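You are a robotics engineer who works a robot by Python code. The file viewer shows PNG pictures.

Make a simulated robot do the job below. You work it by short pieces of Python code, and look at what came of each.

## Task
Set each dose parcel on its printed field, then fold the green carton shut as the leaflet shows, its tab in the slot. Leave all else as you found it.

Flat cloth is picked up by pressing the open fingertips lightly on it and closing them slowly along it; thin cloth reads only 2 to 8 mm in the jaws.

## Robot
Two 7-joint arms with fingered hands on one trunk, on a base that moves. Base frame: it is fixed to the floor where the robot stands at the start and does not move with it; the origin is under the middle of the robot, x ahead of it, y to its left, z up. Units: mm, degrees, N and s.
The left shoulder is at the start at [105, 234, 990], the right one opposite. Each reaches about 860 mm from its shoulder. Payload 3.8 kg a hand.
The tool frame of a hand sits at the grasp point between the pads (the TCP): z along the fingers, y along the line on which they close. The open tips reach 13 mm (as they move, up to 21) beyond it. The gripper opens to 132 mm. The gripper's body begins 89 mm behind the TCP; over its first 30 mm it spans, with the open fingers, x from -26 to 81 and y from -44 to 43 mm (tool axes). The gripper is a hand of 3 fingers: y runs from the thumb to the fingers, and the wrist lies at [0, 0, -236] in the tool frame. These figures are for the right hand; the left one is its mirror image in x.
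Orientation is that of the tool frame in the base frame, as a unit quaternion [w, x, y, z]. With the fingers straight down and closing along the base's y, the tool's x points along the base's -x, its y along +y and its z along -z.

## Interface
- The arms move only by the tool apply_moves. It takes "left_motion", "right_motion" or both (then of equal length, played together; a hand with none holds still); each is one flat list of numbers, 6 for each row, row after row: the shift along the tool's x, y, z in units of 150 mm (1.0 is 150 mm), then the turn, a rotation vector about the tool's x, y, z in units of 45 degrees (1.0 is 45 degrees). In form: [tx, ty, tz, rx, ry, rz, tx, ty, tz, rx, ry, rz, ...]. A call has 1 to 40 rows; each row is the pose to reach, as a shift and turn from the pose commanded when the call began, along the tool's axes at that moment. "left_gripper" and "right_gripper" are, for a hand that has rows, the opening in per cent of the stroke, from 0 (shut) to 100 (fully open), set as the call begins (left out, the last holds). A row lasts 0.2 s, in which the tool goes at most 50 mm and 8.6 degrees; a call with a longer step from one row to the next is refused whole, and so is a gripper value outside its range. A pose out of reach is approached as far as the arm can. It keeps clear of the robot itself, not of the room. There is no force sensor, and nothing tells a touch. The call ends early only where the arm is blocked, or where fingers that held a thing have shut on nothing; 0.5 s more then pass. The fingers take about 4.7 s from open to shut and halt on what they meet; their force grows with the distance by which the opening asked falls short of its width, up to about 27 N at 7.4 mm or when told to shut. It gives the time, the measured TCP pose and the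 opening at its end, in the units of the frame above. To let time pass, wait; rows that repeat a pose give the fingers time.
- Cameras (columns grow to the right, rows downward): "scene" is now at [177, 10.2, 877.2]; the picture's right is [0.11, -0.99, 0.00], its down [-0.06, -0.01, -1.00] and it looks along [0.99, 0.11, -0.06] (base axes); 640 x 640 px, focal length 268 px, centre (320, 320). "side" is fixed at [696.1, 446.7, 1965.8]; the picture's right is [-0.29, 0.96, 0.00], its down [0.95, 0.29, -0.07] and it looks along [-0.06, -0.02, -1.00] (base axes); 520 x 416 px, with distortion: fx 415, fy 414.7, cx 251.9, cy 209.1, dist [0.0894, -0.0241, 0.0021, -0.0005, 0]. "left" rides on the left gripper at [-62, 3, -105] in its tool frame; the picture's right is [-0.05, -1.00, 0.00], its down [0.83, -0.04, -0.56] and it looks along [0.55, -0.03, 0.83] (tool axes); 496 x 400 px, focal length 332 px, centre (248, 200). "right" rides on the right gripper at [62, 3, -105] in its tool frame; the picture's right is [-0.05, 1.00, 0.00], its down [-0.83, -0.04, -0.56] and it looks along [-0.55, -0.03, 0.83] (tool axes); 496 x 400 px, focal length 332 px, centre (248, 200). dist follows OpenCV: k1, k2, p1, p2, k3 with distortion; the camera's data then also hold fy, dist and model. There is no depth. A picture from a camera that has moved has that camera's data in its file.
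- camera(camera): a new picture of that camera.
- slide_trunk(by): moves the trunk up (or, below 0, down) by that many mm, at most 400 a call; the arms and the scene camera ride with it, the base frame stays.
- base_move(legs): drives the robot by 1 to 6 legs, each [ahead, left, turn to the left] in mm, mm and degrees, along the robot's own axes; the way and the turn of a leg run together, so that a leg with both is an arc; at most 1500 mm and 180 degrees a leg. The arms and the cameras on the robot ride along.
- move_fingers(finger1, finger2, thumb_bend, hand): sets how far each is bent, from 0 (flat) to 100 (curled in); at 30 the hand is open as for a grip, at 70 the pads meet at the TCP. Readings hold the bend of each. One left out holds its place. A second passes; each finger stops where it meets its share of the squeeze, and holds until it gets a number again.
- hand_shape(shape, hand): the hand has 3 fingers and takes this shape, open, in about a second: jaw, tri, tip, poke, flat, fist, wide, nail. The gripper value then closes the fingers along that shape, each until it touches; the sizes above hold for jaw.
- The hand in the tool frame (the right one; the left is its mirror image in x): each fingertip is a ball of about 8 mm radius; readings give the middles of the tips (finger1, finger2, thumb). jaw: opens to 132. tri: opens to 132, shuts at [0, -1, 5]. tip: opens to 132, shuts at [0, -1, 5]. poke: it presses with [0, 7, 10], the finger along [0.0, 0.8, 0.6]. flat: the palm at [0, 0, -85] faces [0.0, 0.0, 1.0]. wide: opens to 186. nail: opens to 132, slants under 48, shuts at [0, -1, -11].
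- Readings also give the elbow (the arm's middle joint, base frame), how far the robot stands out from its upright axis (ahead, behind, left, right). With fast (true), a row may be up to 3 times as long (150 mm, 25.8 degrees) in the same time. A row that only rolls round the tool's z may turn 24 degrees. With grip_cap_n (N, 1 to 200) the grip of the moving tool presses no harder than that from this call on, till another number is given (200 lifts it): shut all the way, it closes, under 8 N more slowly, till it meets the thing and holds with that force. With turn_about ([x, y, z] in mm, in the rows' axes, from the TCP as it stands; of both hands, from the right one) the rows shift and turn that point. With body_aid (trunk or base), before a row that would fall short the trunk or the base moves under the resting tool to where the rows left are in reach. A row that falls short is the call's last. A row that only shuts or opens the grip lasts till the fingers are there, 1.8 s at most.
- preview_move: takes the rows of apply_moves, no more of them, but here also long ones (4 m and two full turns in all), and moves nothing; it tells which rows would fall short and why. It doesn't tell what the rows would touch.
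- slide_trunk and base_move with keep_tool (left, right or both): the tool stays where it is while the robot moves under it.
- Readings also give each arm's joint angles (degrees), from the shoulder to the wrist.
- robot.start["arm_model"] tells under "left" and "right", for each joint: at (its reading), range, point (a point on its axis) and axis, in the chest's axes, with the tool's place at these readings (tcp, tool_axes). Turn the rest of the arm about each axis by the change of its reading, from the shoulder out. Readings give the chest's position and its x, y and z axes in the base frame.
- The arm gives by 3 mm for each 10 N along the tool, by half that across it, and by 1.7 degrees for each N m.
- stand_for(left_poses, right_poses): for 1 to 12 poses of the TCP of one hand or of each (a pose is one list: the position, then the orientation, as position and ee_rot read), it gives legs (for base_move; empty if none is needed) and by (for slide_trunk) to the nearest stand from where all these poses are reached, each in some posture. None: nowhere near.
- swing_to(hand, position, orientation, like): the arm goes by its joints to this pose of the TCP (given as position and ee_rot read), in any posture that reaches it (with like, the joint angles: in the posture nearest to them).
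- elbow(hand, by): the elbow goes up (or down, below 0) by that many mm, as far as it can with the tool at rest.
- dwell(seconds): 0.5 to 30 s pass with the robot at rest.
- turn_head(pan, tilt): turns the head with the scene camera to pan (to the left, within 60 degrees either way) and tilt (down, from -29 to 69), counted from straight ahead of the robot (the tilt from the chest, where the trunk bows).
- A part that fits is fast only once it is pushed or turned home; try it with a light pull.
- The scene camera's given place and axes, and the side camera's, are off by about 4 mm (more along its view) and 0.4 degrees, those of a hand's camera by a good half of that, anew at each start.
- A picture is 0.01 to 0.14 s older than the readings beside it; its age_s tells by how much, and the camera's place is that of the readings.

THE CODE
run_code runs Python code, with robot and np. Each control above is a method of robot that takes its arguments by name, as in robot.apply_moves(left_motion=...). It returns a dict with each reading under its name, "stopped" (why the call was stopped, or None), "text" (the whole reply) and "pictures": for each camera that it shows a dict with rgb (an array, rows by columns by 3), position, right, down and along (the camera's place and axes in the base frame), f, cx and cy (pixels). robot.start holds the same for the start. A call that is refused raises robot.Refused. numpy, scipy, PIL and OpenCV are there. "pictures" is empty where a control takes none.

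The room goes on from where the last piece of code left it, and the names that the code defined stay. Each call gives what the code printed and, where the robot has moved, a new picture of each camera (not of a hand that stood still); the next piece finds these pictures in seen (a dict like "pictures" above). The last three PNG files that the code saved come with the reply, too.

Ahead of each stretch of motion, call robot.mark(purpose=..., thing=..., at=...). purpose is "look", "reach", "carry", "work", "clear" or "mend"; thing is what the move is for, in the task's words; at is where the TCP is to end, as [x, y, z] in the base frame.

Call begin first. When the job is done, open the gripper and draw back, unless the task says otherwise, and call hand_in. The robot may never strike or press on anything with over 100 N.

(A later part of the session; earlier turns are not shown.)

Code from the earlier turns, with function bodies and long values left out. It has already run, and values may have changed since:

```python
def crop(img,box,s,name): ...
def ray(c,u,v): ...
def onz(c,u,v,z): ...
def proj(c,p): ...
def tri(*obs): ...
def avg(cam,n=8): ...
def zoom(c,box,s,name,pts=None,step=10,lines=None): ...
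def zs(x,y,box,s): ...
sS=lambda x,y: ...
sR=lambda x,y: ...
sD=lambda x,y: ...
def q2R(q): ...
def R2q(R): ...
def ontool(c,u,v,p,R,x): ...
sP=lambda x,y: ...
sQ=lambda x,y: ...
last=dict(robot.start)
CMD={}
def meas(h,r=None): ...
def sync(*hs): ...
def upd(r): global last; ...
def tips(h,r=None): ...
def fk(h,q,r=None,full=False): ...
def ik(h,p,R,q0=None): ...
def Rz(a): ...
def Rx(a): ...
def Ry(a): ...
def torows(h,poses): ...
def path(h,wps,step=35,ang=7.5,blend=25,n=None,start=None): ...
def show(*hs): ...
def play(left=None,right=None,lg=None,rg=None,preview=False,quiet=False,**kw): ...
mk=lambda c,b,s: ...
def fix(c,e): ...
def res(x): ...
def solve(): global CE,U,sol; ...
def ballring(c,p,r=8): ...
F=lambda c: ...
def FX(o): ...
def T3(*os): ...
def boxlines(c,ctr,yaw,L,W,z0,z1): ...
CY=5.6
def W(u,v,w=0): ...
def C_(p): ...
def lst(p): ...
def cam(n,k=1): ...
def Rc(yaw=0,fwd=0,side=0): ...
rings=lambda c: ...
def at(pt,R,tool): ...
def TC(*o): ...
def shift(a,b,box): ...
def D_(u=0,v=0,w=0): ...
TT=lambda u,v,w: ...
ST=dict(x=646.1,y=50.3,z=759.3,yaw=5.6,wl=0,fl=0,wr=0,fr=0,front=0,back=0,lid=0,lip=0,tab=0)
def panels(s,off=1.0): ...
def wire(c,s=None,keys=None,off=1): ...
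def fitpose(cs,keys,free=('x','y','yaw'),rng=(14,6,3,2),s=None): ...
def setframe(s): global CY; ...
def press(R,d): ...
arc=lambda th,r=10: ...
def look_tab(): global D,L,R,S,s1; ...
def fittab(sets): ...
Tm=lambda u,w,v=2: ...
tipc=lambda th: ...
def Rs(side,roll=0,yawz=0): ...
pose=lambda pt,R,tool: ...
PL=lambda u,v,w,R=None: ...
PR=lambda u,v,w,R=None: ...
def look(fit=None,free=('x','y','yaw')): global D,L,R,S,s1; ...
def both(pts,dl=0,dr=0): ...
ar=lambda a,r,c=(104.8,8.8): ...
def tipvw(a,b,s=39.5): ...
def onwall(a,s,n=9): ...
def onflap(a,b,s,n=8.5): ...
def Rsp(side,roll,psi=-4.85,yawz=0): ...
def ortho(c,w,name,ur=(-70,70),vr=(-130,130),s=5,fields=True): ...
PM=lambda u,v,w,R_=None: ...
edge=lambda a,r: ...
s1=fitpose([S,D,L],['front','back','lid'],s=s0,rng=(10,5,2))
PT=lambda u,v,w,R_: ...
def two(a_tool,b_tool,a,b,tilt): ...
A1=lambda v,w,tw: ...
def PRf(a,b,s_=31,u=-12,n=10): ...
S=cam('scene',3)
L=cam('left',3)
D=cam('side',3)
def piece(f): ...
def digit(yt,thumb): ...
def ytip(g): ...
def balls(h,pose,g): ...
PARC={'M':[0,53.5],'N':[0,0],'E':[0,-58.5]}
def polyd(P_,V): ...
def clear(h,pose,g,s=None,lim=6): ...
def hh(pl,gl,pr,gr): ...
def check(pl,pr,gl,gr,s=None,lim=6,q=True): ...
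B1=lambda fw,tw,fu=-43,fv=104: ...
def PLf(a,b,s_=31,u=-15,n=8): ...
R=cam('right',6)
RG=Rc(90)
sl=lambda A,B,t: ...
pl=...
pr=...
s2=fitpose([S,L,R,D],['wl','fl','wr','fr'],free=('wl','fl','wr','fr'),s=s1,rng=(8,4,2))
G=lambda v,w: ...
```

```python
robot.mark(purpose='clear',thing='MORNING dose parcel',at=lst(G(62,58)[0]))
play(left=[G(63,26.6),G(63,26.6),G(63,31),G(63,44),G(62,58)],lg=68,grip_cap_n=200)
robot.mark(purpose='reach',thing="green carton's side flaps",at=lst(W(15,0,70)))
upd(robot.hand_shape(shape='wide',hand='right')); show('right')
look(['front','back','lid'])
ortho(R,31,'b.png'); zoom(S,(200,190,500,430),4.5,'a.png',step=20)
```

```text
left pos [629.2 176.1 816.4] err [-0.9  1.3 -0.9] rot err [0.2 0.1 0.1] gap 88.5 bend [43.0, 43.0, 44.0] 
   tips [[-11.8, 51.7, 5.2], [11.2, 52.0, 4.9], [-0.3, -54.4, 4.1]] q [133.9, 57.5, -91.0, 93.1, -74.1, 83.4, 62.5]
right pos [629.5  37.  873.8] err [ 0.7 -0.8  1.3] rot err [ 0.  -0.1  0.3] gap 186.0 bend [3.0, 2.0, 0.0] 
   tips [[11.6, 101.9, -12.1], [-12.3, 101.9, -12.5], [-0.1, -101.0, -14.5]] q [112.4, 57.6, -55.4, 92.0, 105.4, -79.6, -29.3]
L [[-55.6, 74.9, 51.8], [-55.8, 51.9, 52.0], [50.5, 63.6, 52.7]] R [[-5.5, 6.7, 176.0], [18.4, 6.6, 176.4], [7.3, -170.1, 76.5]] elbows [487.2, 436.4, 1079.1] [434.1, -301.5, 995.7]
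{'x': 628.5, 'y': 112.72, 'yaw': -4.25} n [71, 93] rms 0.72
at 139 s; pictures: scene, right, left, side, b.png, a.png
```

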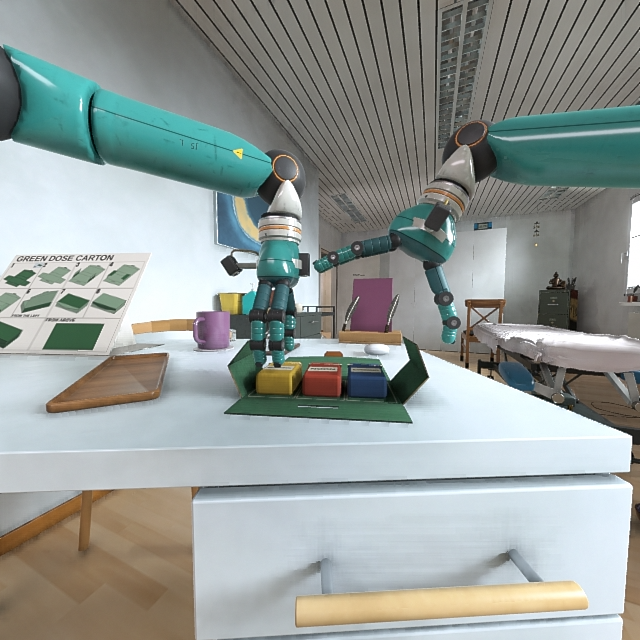

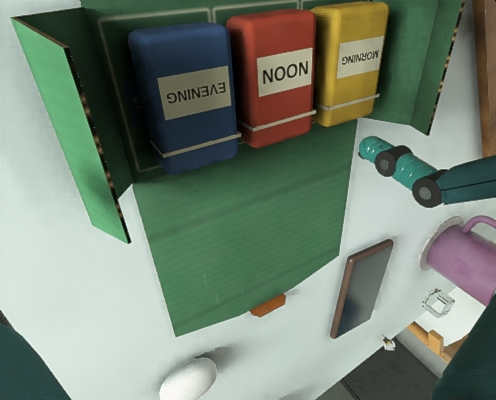

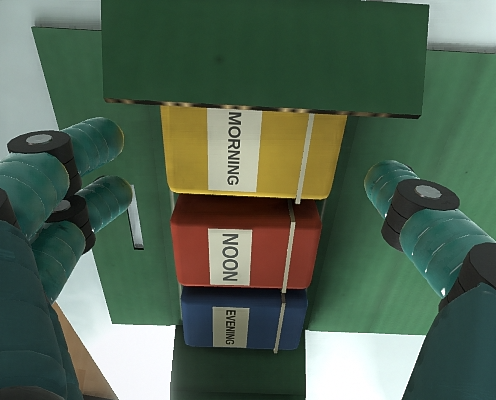

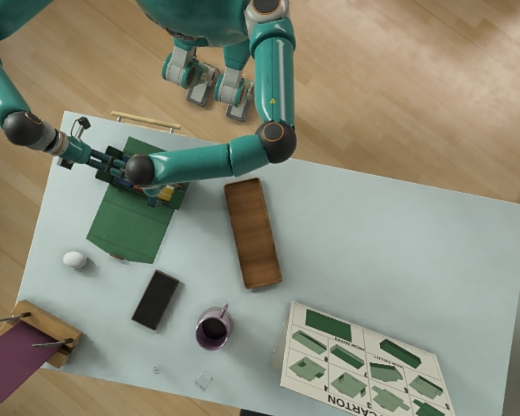

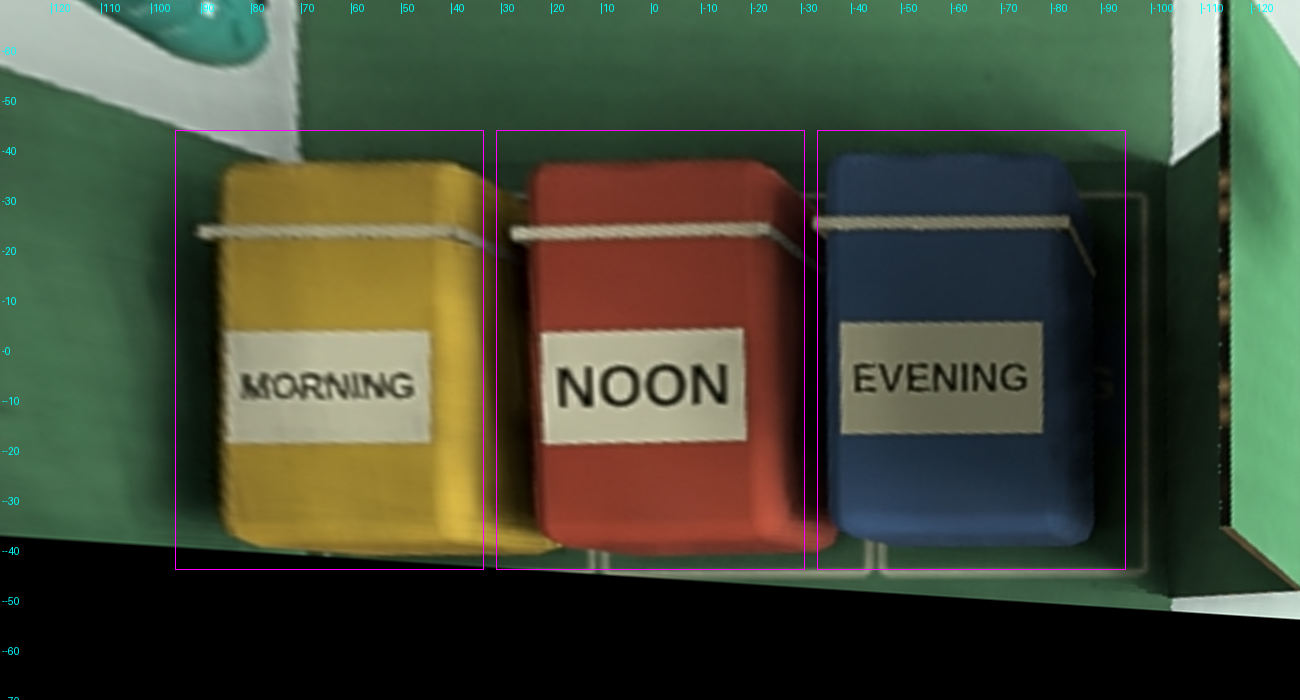

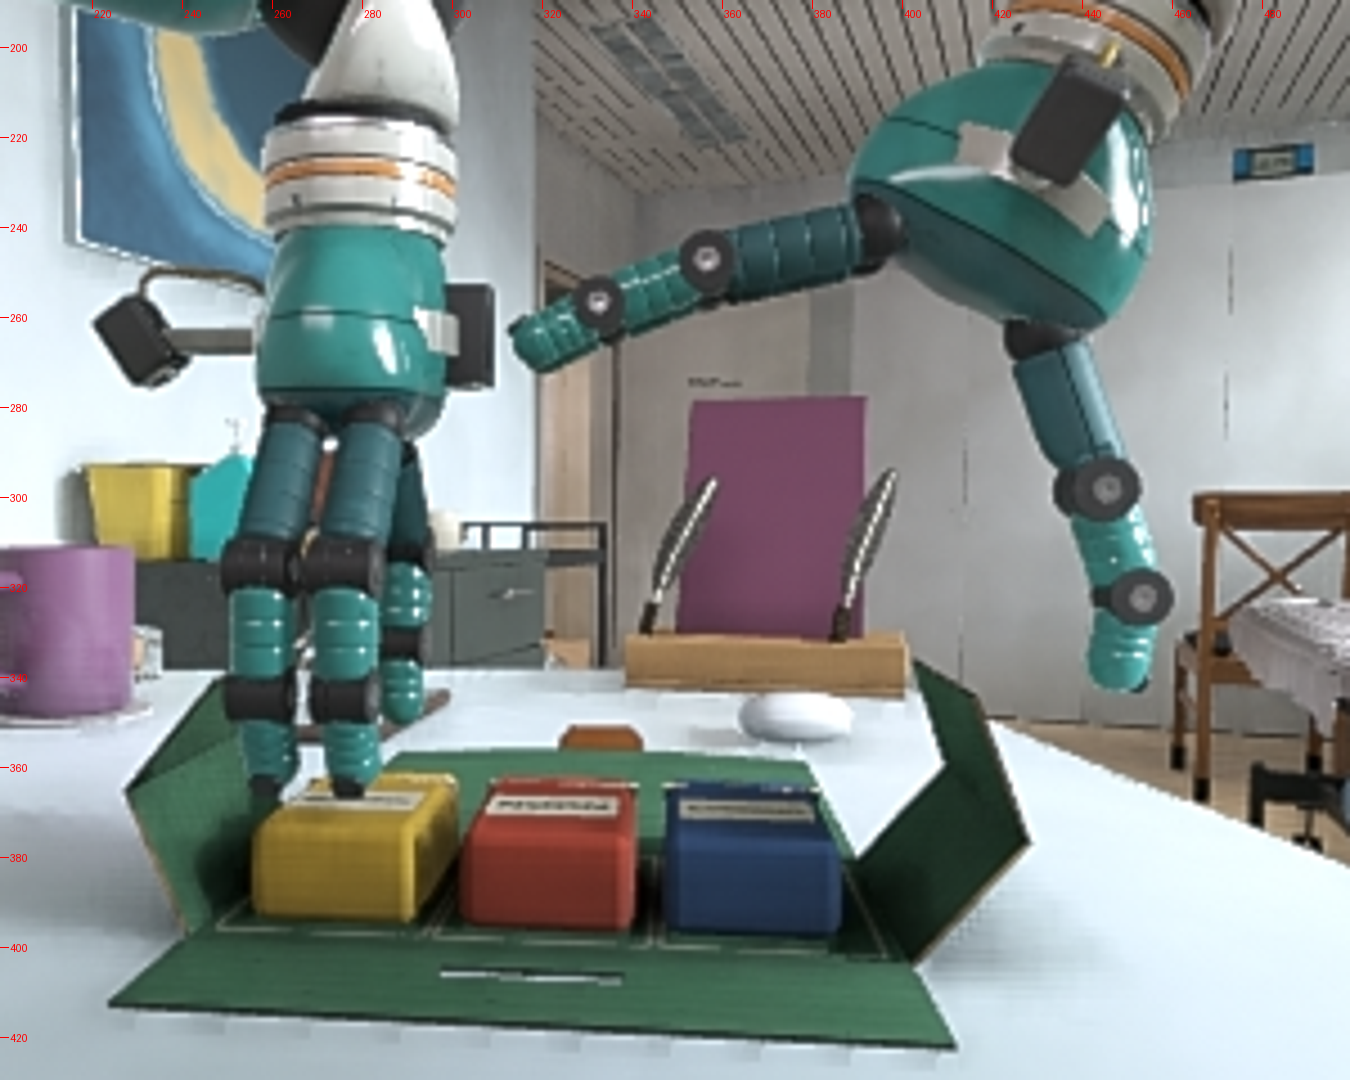

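```python
setframe({k:s1[k] for k in('x','y','z','yaw')}); PARC['M']=[0,63.5]
def ztip(y,thumb): return (4. if thumb else 5.)-18*(max(0,y-75)/26.5)**1.6
def digit(yt,thumb):
    sl_=np.radians(np.interp(yt,[9,42,71,75.5,101],[36,10,-4,-8,-35]) if thumb else np.interp(yt,[8,42,70,74.2,102],[50,22,-2,-6,-30]))
    T=np.array([yt,ztip(yt,thumb)]); Dp=T-20*np.array([-np.sin(sl_),np.cos(sl_)]); M=np.array([31,-87.])
    d=np.linalg.norm(Dp-M); a,b=48,36; d=min(d,a+b-.01); x=(a*a-b*b+d*d)/(2*d); e=(Dp-M)/np.linalg.norm(Dp-M)
    Pp=M+e*x+np.sqrt(a*a-x*x)*np.array([e[1],-e[0]]); return [T,Dp,Pp,M]
_b=balls
def balls(h,pose,g,_b=_b):
    n,P_,r=_b(h,pose,g); sx=1 if h=='right' else -1
    X=np.array([[-sx*33,13,z] for z in(-100,-112,-125)],float)@pose[1].T+pose[0]
    return n+['box']*3,np.r_[P_,X],np.r_[r,11,11,11]
TW=np.array([0,-101,-14.5]); FL=np.array([0,25.2,5.])
PW=lambda u,v,w,ro:(at(W(u,v,w),Rc(0,0,ro),TW),Rc(0,0,ro))
PF=lambda u,w,t,v=48:(at(W(u,v,w),Rc(90,t),FL),Rc(90,t))
pl=path('left',[PF(-100,44,20),PF(-118,24,27)],step=22,blend=12)
pr=[CMD['right']]*2+path('right',[PW(12,-136,67,20),PW(12,-112,70,12),PW(12,-96,69,5.5),PW(12,-94,68.5,1.7)],step=14,ang=4,blend=4)
print(len(pl),len(pr))
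for i in range(len(pr)):
    a=pl[min(i,len(pl)-1)]; gl=max(26,68-21*.2*i); print(i,hh(a,gl,pr[i],140),clear('left',a,gl),clear('right',pr[i],140,{'wr':120}), lst(C_(pr[i][0]+pr[i][1]@[0,101.9,-12.3])))
play(left=pl,right=pr,preview=True)
```

```text
7 12
0 ('box', 'f+0t', 12) {} {} [5.8, 7.4, 174.8]
1 ('palm', 'f+0t', 18) {} {} [5.8, 7.4, 174.8]
2 ('palm', 'f+0t', 23) {} {} [6.6, 13.4, 170.0]
3 ('th2', 'f+0t', 29) {} {} [8.1, 25.2, 160.3]
4 ('th2', 'f+0t', 30) {} {} [9.8, 38.4, 149.1]
5 ('th2', 'f+0t', 45) {} {} [11.5, 51.4, 137.8]
6 ('th2', 'f+0', 54) {} {} [12.0, 65.5, 126.8]
7 ('th2', 'f+1', 55) {} {} [12.0, 79.8, 115.7]
8 ('th2', 'f+1', 56) {} {} [12.0, 92.4, 103.5]
9 ('palm', 'cam', 48) {} {} [12.0, 103.2, 90.1]
10 ('palm', 'cam', 42) {} {'fl': ('f-0t', 1.8)} [12.0, 107.8, 78.2]
11 ('th2', 'cam', 39) {} {'fl': ('f+0t', -0.8)} [12.0, 108.9, 72.3]
every row is in reach
left fingertips at the last pose, as now bent (base frame): [[491.0, 183.0, 771.0], [489.0, 159.0, 771.0], [584.0, 164.0, 820.0]]
right fingertips at the last pose, as now bent (base frame): [[637.0, 221.0, 832.0], [661.0, 219.0, 832.0], [634.0, 18.0, 829.0]]
at 139 s; pictures: scene, side
```

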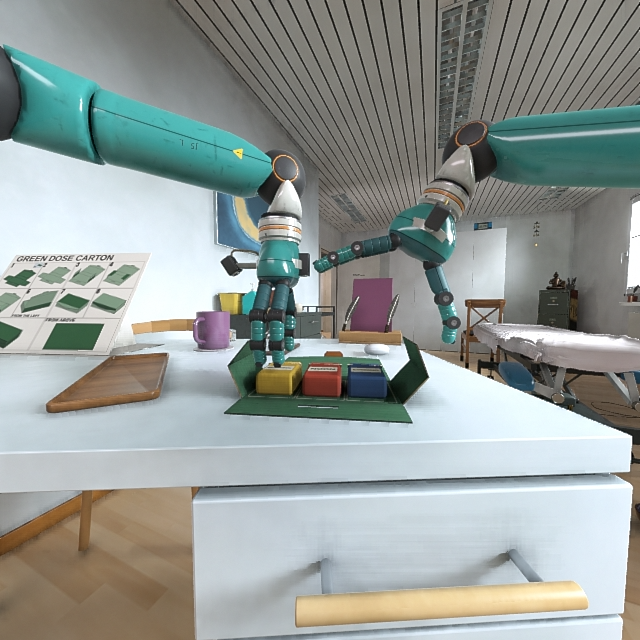

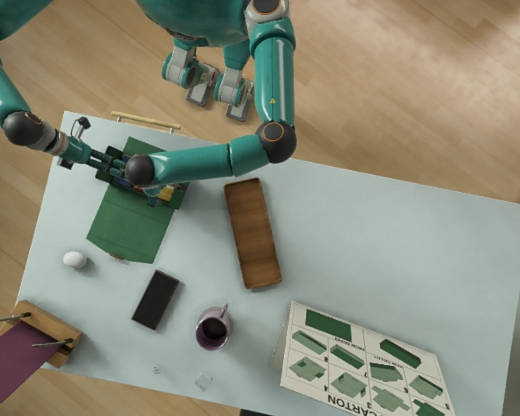

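```python
pl=path('left',[PF(-100,44,20),PF(-118,24,27)],step=22,blend=12,n=8)
robot.mark(purpose='work',thing="green carton's side walls and flaps",at=lst(pr[-1][0]))
play(left=pl,right=pr,lg=26)
look(['front','back','lid'])
s2=fitpose([S,L,R,D],['wl','fl','wr','fr'],free=('wl','fl','wr','fr'),s={**s1,'wr':75,'fr':70},rng=(8,4,2))
zoom(S,(200,270,460,430),5,'a.png',step=20,lines=wire(S,s2,['front','wl','fl','wr','fr'],0))
```

```text
left pos [534.5 167.3 797.9] err [-0.  -0.5 -1.3] rot err [0.3 0.2 0.4] gap 34.6 bend [60.0, 60.0, 60.0] 
   tips [[-12.6, 25.2, 5.4], [11.8, 24.4, 5.1], [-0.1, -26.3, 4.4]] q [139.0, 62.1, -96.6, 136.7, -107.8, 77.7, 107.9]
right pos [642.6 118.3 816. ] err [ 1.6 -0.9 -0.3] rot err [0.  0.1 0.2] gap 185.9 bend [2.0, 2.0, 0.0] 
   tips [[12.4, 101.9, -13.2], [-11.7, 101.6, -12.9], [-0.1, -102.3, -16.3]] q [126.2, 29.9, -71.3, 69.1, 93.2, -94.9, -22.8]
L [[-117.9, 60.0, 22.5], [-117.2, 35.6, 23.0], [-72.3, 47.7, 46.5]] R [[0.9, 108.0, 73.0], [25.0, 107.8, 72.6], [14.2, -96.1, 69.9]] elbows [473.5, 455.1, 1102.7] [484.0, -137.6, 1016.2]
{'x': 628.41, 'y': 112.61, 'yaw': -4.2} n [61, 116] rms 0.55
{'wl': 66.35, 'fl': 62.73, 'wr': 77.96, 'fr': 61.99} n [10, 19, 24, 44] rms 0.9
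at 142 s; pictures: scene, right, left, side, a.png
```

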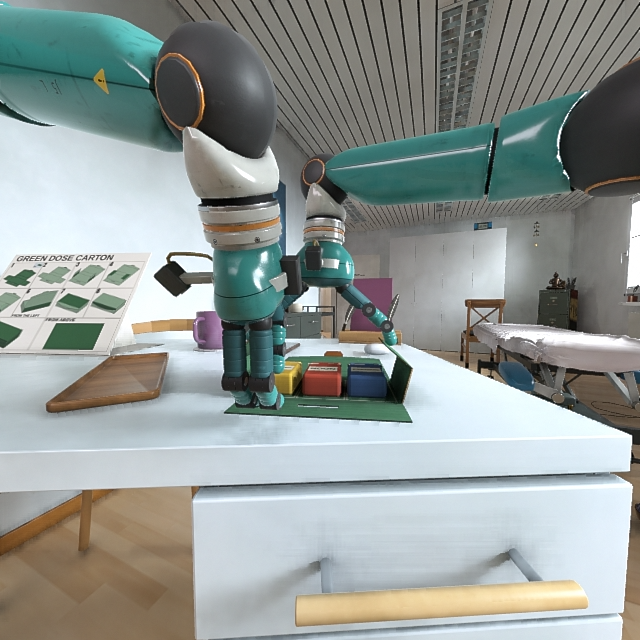

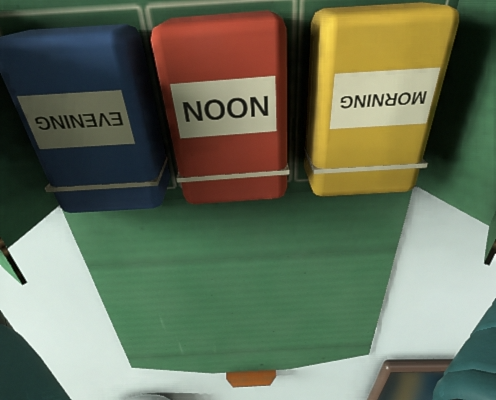

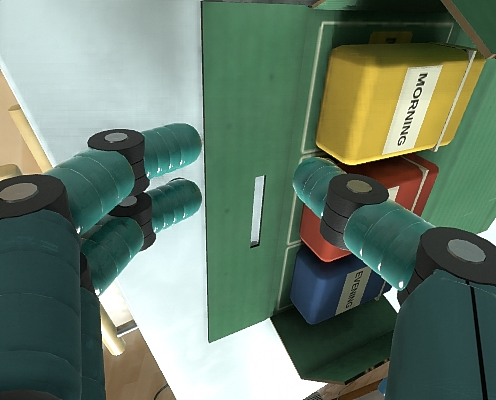

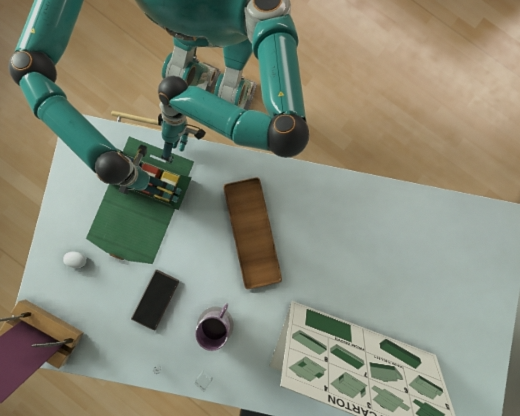

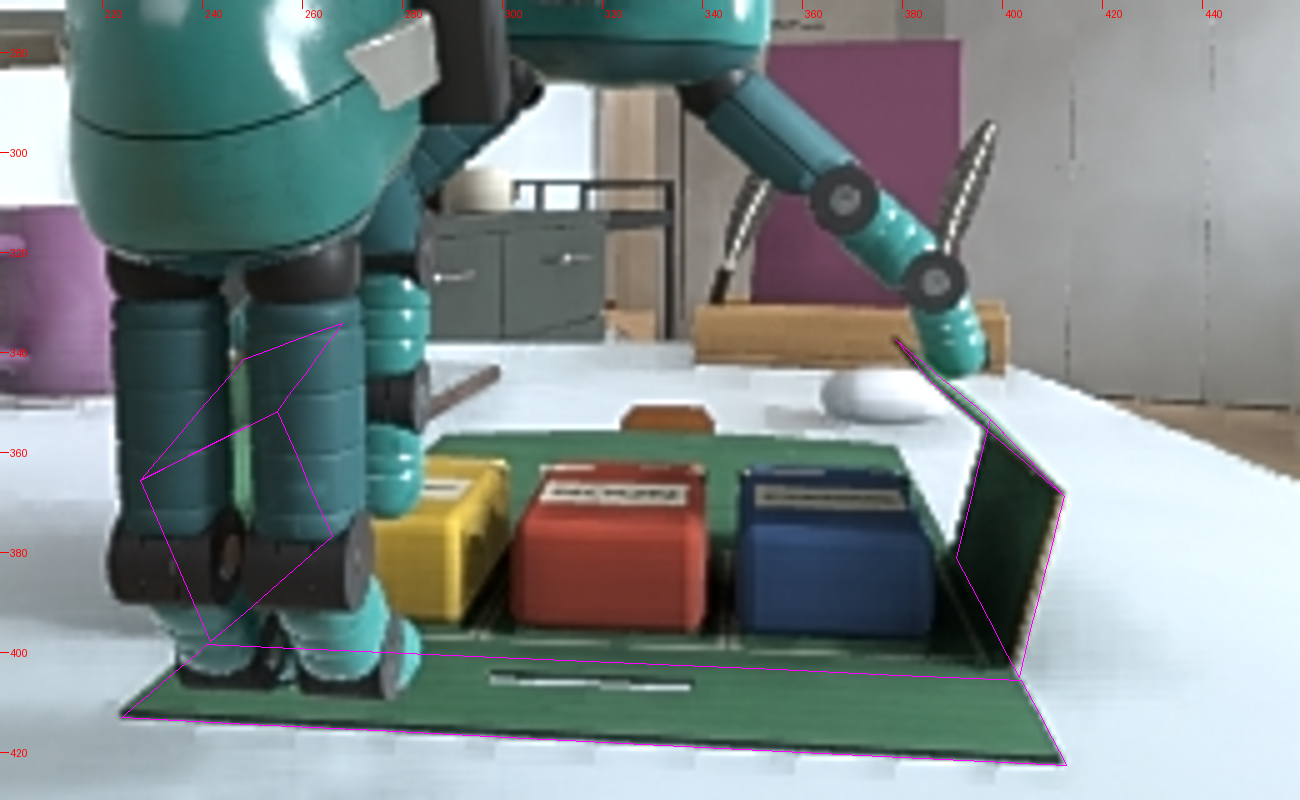

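```python
HP=lambda u,v,w,ro=0,fw=0,ya=0:(W(u,v,w),Rz(ya)@Rc(0,fw,ro))
print(C_(CMD['right'][0]))
pr=[HP(11,6.5,59,1.5),HP(11,5.5,61.5,1.2),HP(11,4,63.5,.9),HP(11,3,64.5,.6),HP(11,2.5,64.5,.4)]
robot.mark(purpose='work',thing="green carton's side walls and flaps",at=lst(pr[-1][0]))
play(right=pr,rg=85)
look(['front','back','lid'])
s2=fitpose([S,L,R,D],['wl','fl','wr','fr'],free=('wl','fl','wr','fr'),s={**s1,'wr':85,'fr':66,'wl':82,'fl':66},rng=(10,5,2))
zoom(S,(200,270,460,430),5,'a.png',step=20,lines=wire(S,s2,['front','wl','fl','wr','fr'],0))
zoom(R,(0,0,496,400),2.4,'b.png',step=20,lines=wire(R,s2,['wl','fl','wr','fr'],0))
```

```text
[12.   7.4 57. ]
right pos [640.7 115.7 824. ] err [1.  1.3 0.2] rot err [ 0.2 -0.1  0.2] gap 158.8 bend [20.0, 20.0, 12.0] 
   tips [[12.1, 83.8, -1.3], [-12.5, 85.8, -2.1], [-0.5, -85.5, -2.9]] q [127.6, 30.4, -72.5, 69.4, 94.4, -95.4, -22.7]
L [[-117.9, 60.1, 22.5], [-117.2, 35.7, 23.0], [-72.3, 47.8, 46.5]] R [[-0.5, 87.6, 66.8], [24.1, 89.7, 67.7], [12.8, -81.6, 66.7]] elbows [472.0, 454.9, 1104.2] [480.5, -140.5, 1024.8]
{'x': 628.4, 'y': 112.62, 'yaw': -4.19} n [65, 114] rms 0.62
{'wl': 79.21, 'fl': 67.89, 'wr': 84.64, 'fr': 73.44} n [48, 13, 6, 44] rms 0.6
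at 143 s; pictures: scene, right, side, a.png, b.png
```

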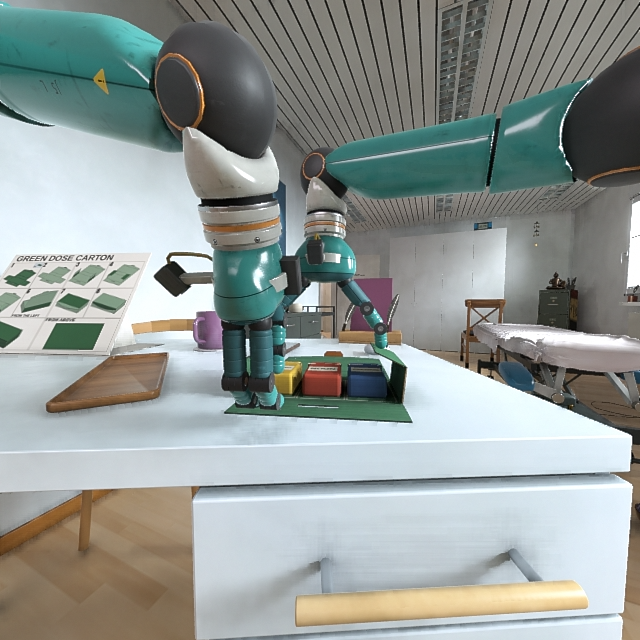

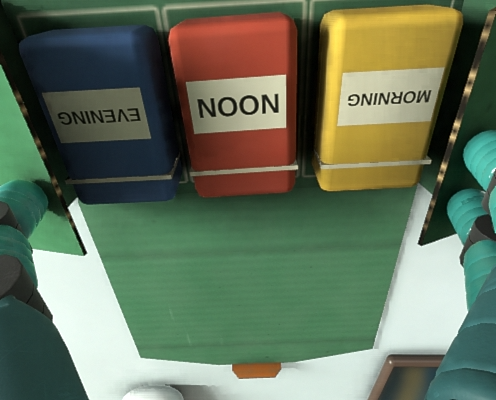

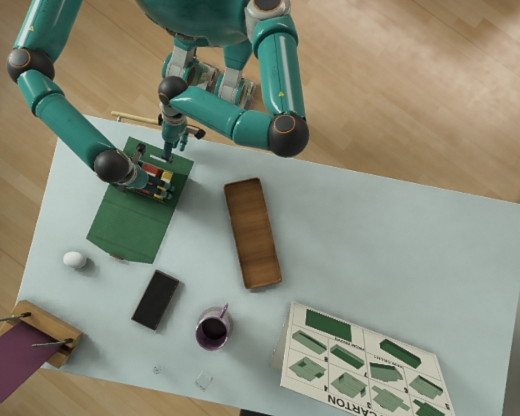

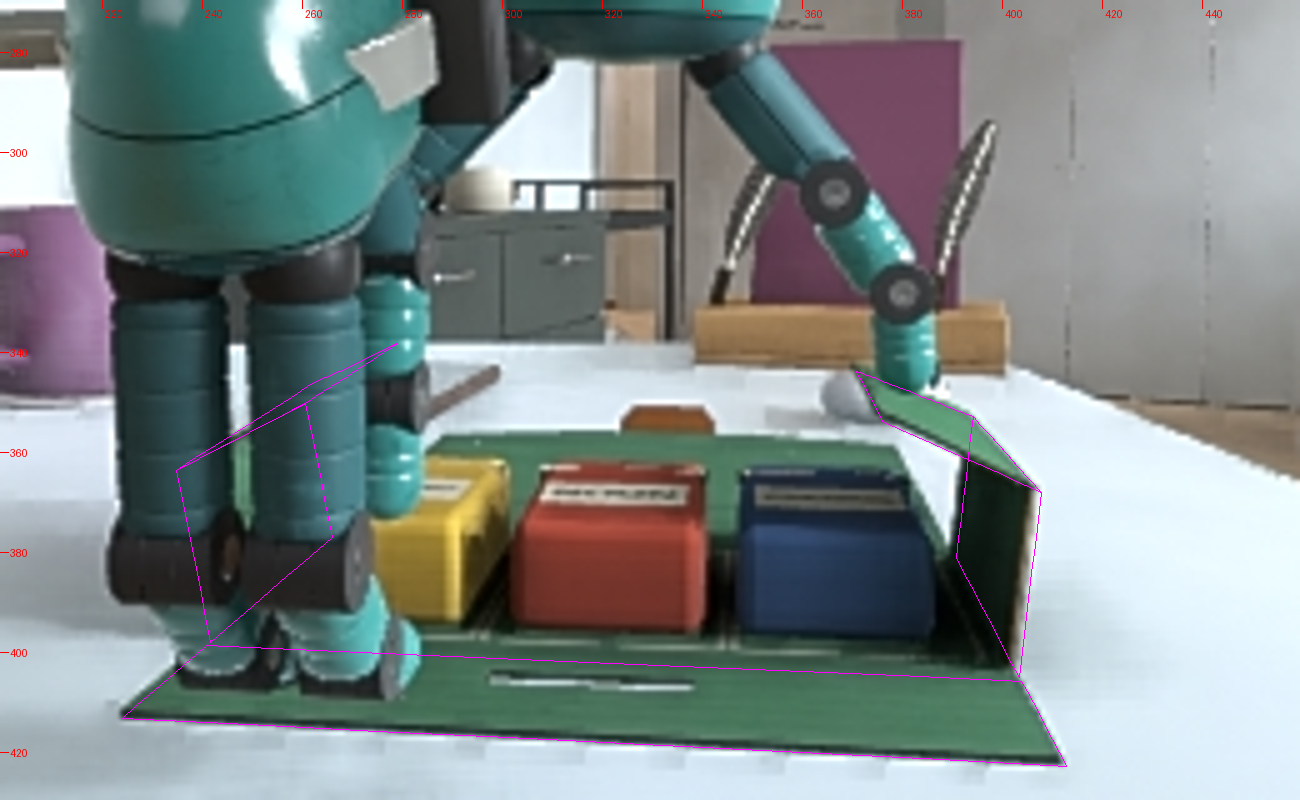

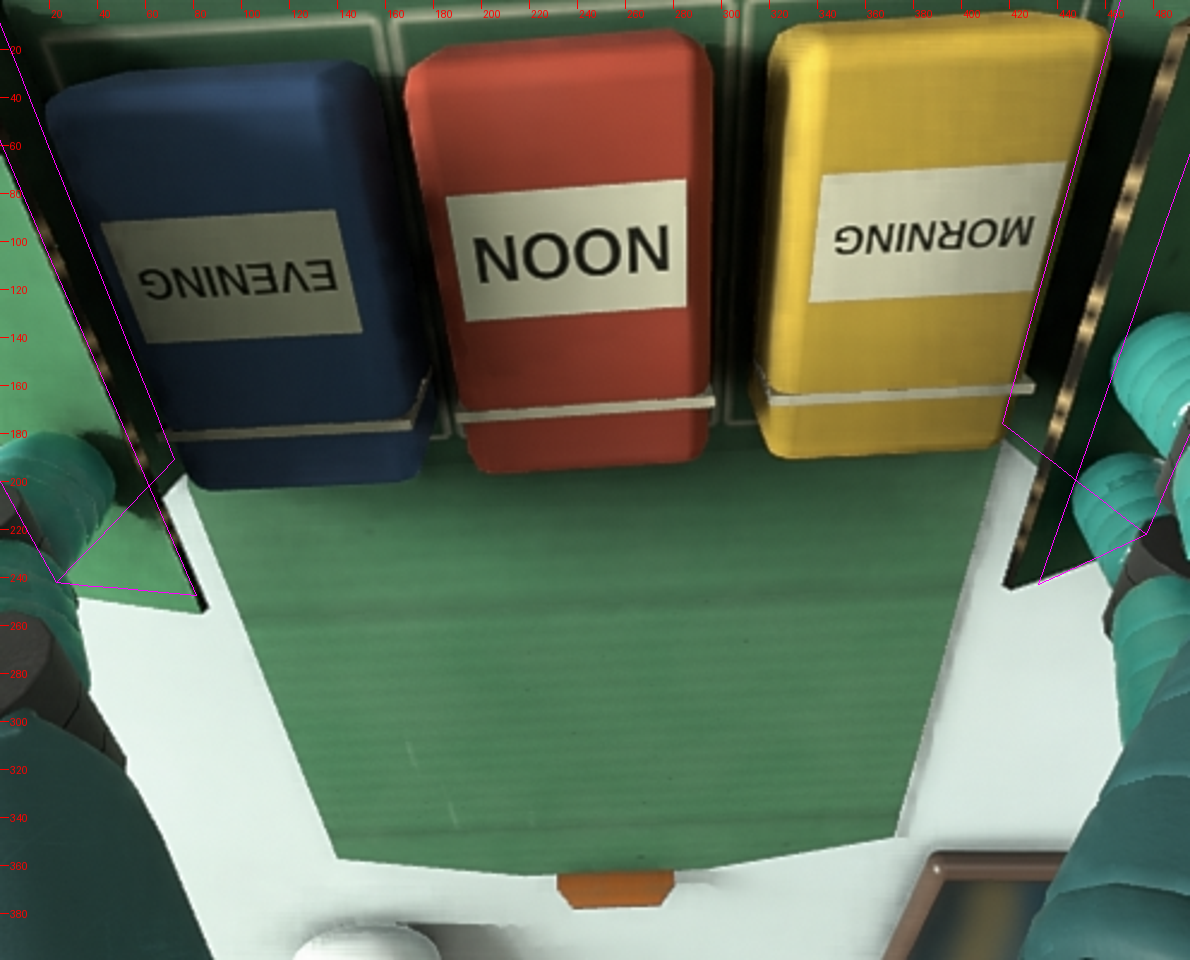

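```python
pr=[HP(11,2,64.7,.3),HP(11,1.3,65,.2),HP(11,.6,65.3,.1),HP(11,0,65.3,0),HP(11,-.4,64.5,-.1),HP(11,-.5,62.5,-.2),HP(11,-.5,59.5,-.3)]
robot.mark(purpose='work',thing="green carton's side flaps",at=lst(pr[-1][0]))
play(right=pr,rg=65)
look(['front','back','lid'])
s2=fitpose([S,L,R,D],['wl','fl','wr','fr'],free=('wl','fl','wr','fr'),s={**s1,'wr':93,'fr':88,'wl':94,'fl':87},rng=(10,5,2))
zoom(S,(200,270,460,430),5,'a.png',step=20,lines=wire(S,s2,['front','wl','fl','wr','fr'],0))
zoom(R,(0,0,496,400),2.4,'b.png',step=20,lines=wire(R,s2,['wl','fl','wr','fr'],0))
```

```text
right pos [641.3 110.3 819.3] err [ 1.9 -1.1  0.5] rot err [-0.2 -0.1  0.2] gap 106.0 bend [42.0, 42.0, 39.0] 
   tips [[12.8, 54.4, 9.3], [-12.1, 53.2, 8.9], [0.3, -50.8, 7.8]] q [127.3, 30.4, -72.9, 69.7, 93.8, -95.7, -22.6]
L [[-117.9, 60.1, 22.6], [-117.2, 35.7, 23.1], [-72.3, 47.8, 46.6]] R [[-0.1, 52.8, 50.2], [24.8, 51.7, 50.7], [12.9, -52.3, 52.6]] elbows [472.0, 454.9, 1104.2] [480.6, -138.9, 1025.3]
{'x': 628.31, 'y': 112.6, 'yaw': -4.19} n [62, 114] rms 0.57
{'wl': 85.64, 'fl': 83.65, 'wr': 85.01, 'fr': 84.37} n [45, 53, 2, 20] rms 0.95
at 147 s; pictures: scene, right, side, a.png, b.png
```

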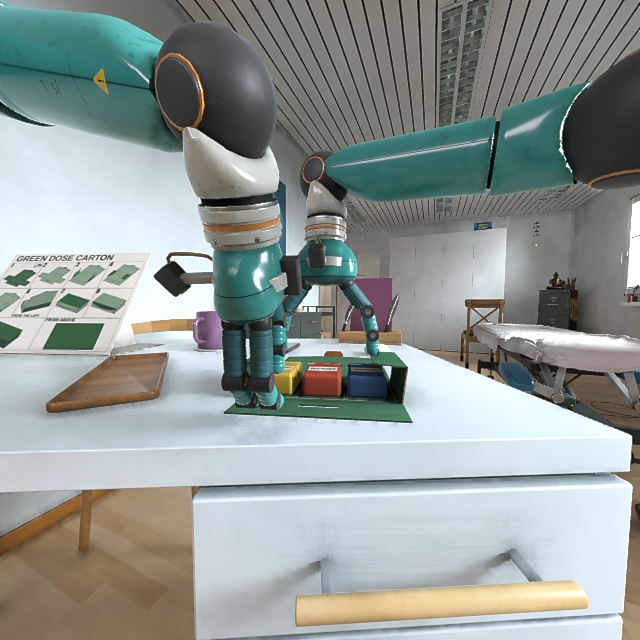

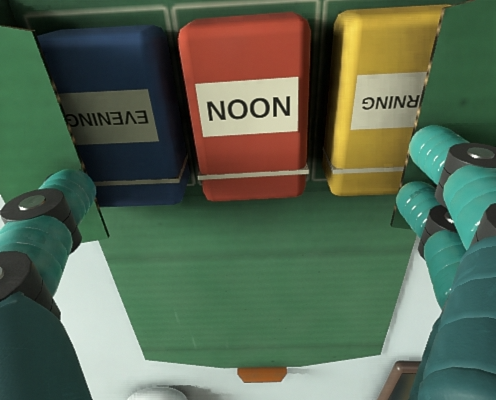

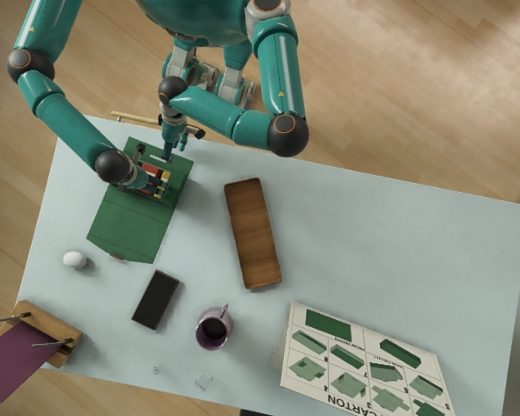

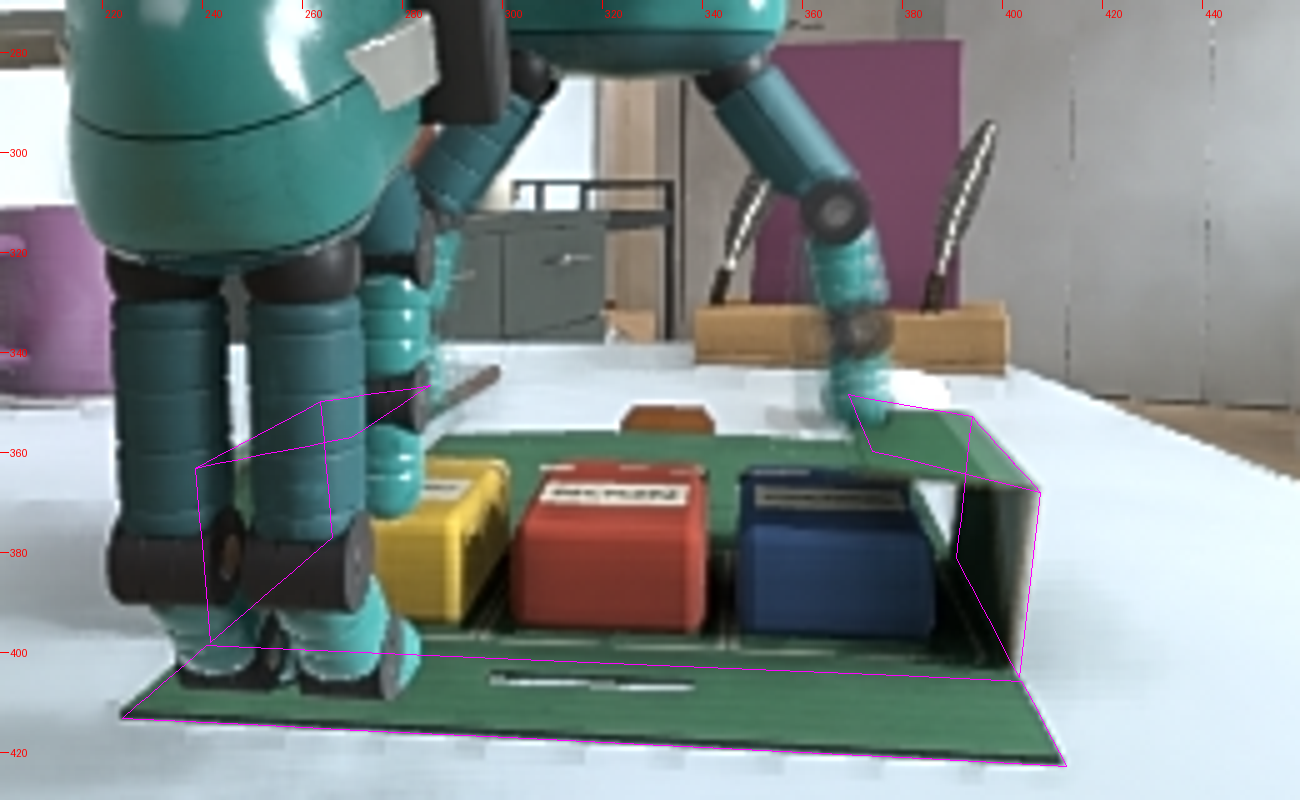

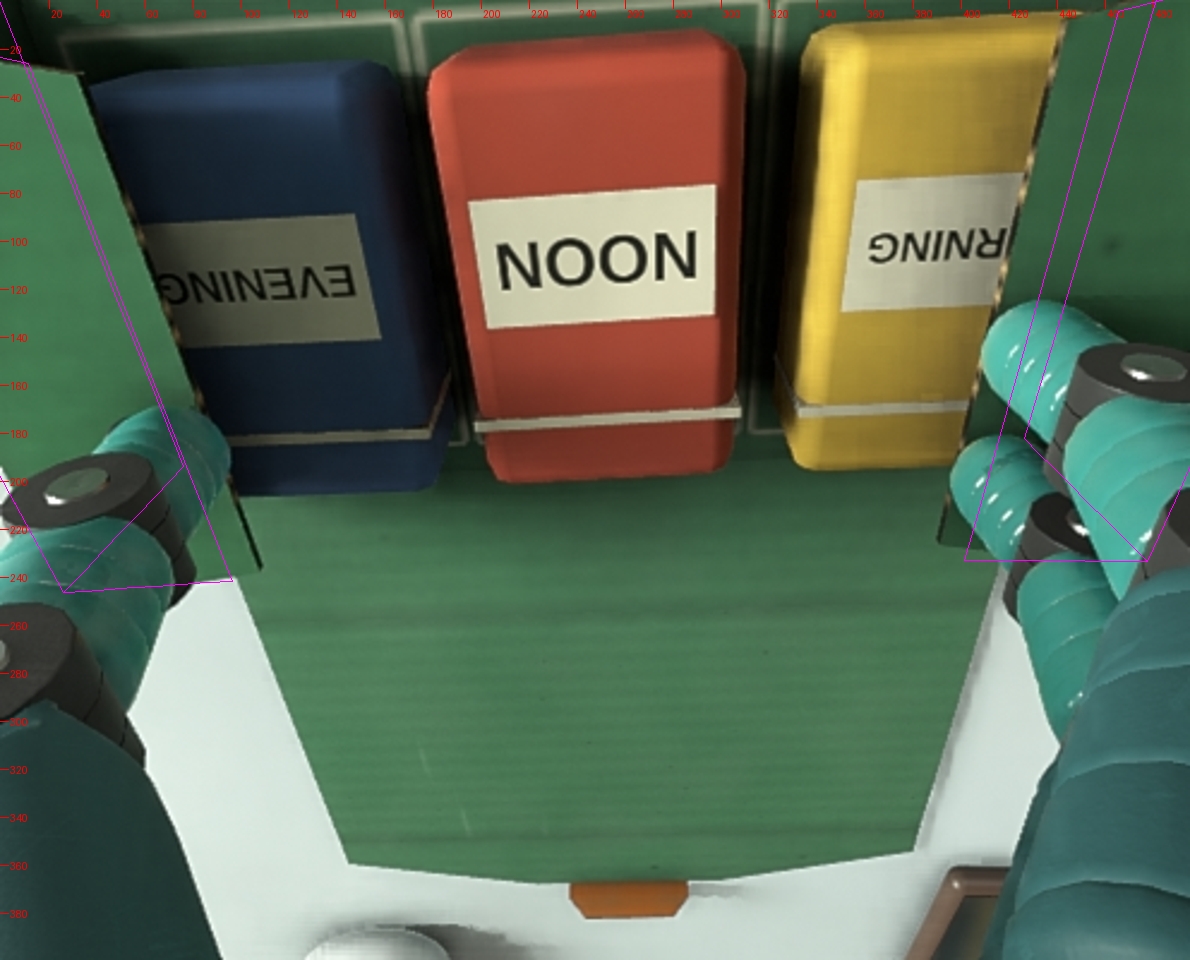

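```python
r=upd(robot.camera(camera='scene')); show('right')
look(['front','back','lid'])
s2=fitpose([S,L,R,D],['wl','fl','wr','fr'],free=('wl','fl','wr','fr'),s={**s1,'wr':87,'fr':92,'wl':88,'fl':90},rng=(8,4,2))
zoom(S,(300,290,440,420),8,'a.png',step=20,lines=wire(S,s2,['front','wr','fr'],0)+rings(S))
zoom(R,(0,0,496,400),2.4,'b.png',step=20,lines=wire(R,s2,['wl','fl','wr','fr'],0))
zoom(L,(200,0,496,400),2.8,'c.png',step=20,lines=wire(L,s2,['wl','fl','wr','fr'],0))
```

```text
right pos [641.3 110.3 819.3] err [ 1.9 -1.1  0.5] rot err [-0.2 -0.1  0.2] gap 106.0 bend [42.0, 42.0, 39.0] 
   tips [[12.8, 54.4, 9.3], [-12.1, 53.2, 8.9], [0.3, -50.8, 7.8]] q [127.3, 30.4, -72.9, 69.7, 93.8, -95.7, -22.6]
L [[-117.9, 60.1, 22.6], [-117.2, 35.7, 23.1], [-72.3, 47.8, 46.6]] R [[-0.1, 52.8, 50.2], [24.8, 51.7, 50.7], [12.9, -52.3, 52.6]] elbows [472.0, 454.9, 1104.2] [480.6, -138.9, 1025.3]
{'x': 628.31, 'y': 112.6, 'yaw': -4.19} n [62, 114] rms 0.57
{'wl': 85.21, 'fl': 102.43, 'wr': 84.49, 'fr': 86.0} n [48, 55, 4, 22] rms 1.05
at 147 s; pictures: a.png, b.png, c.png
```

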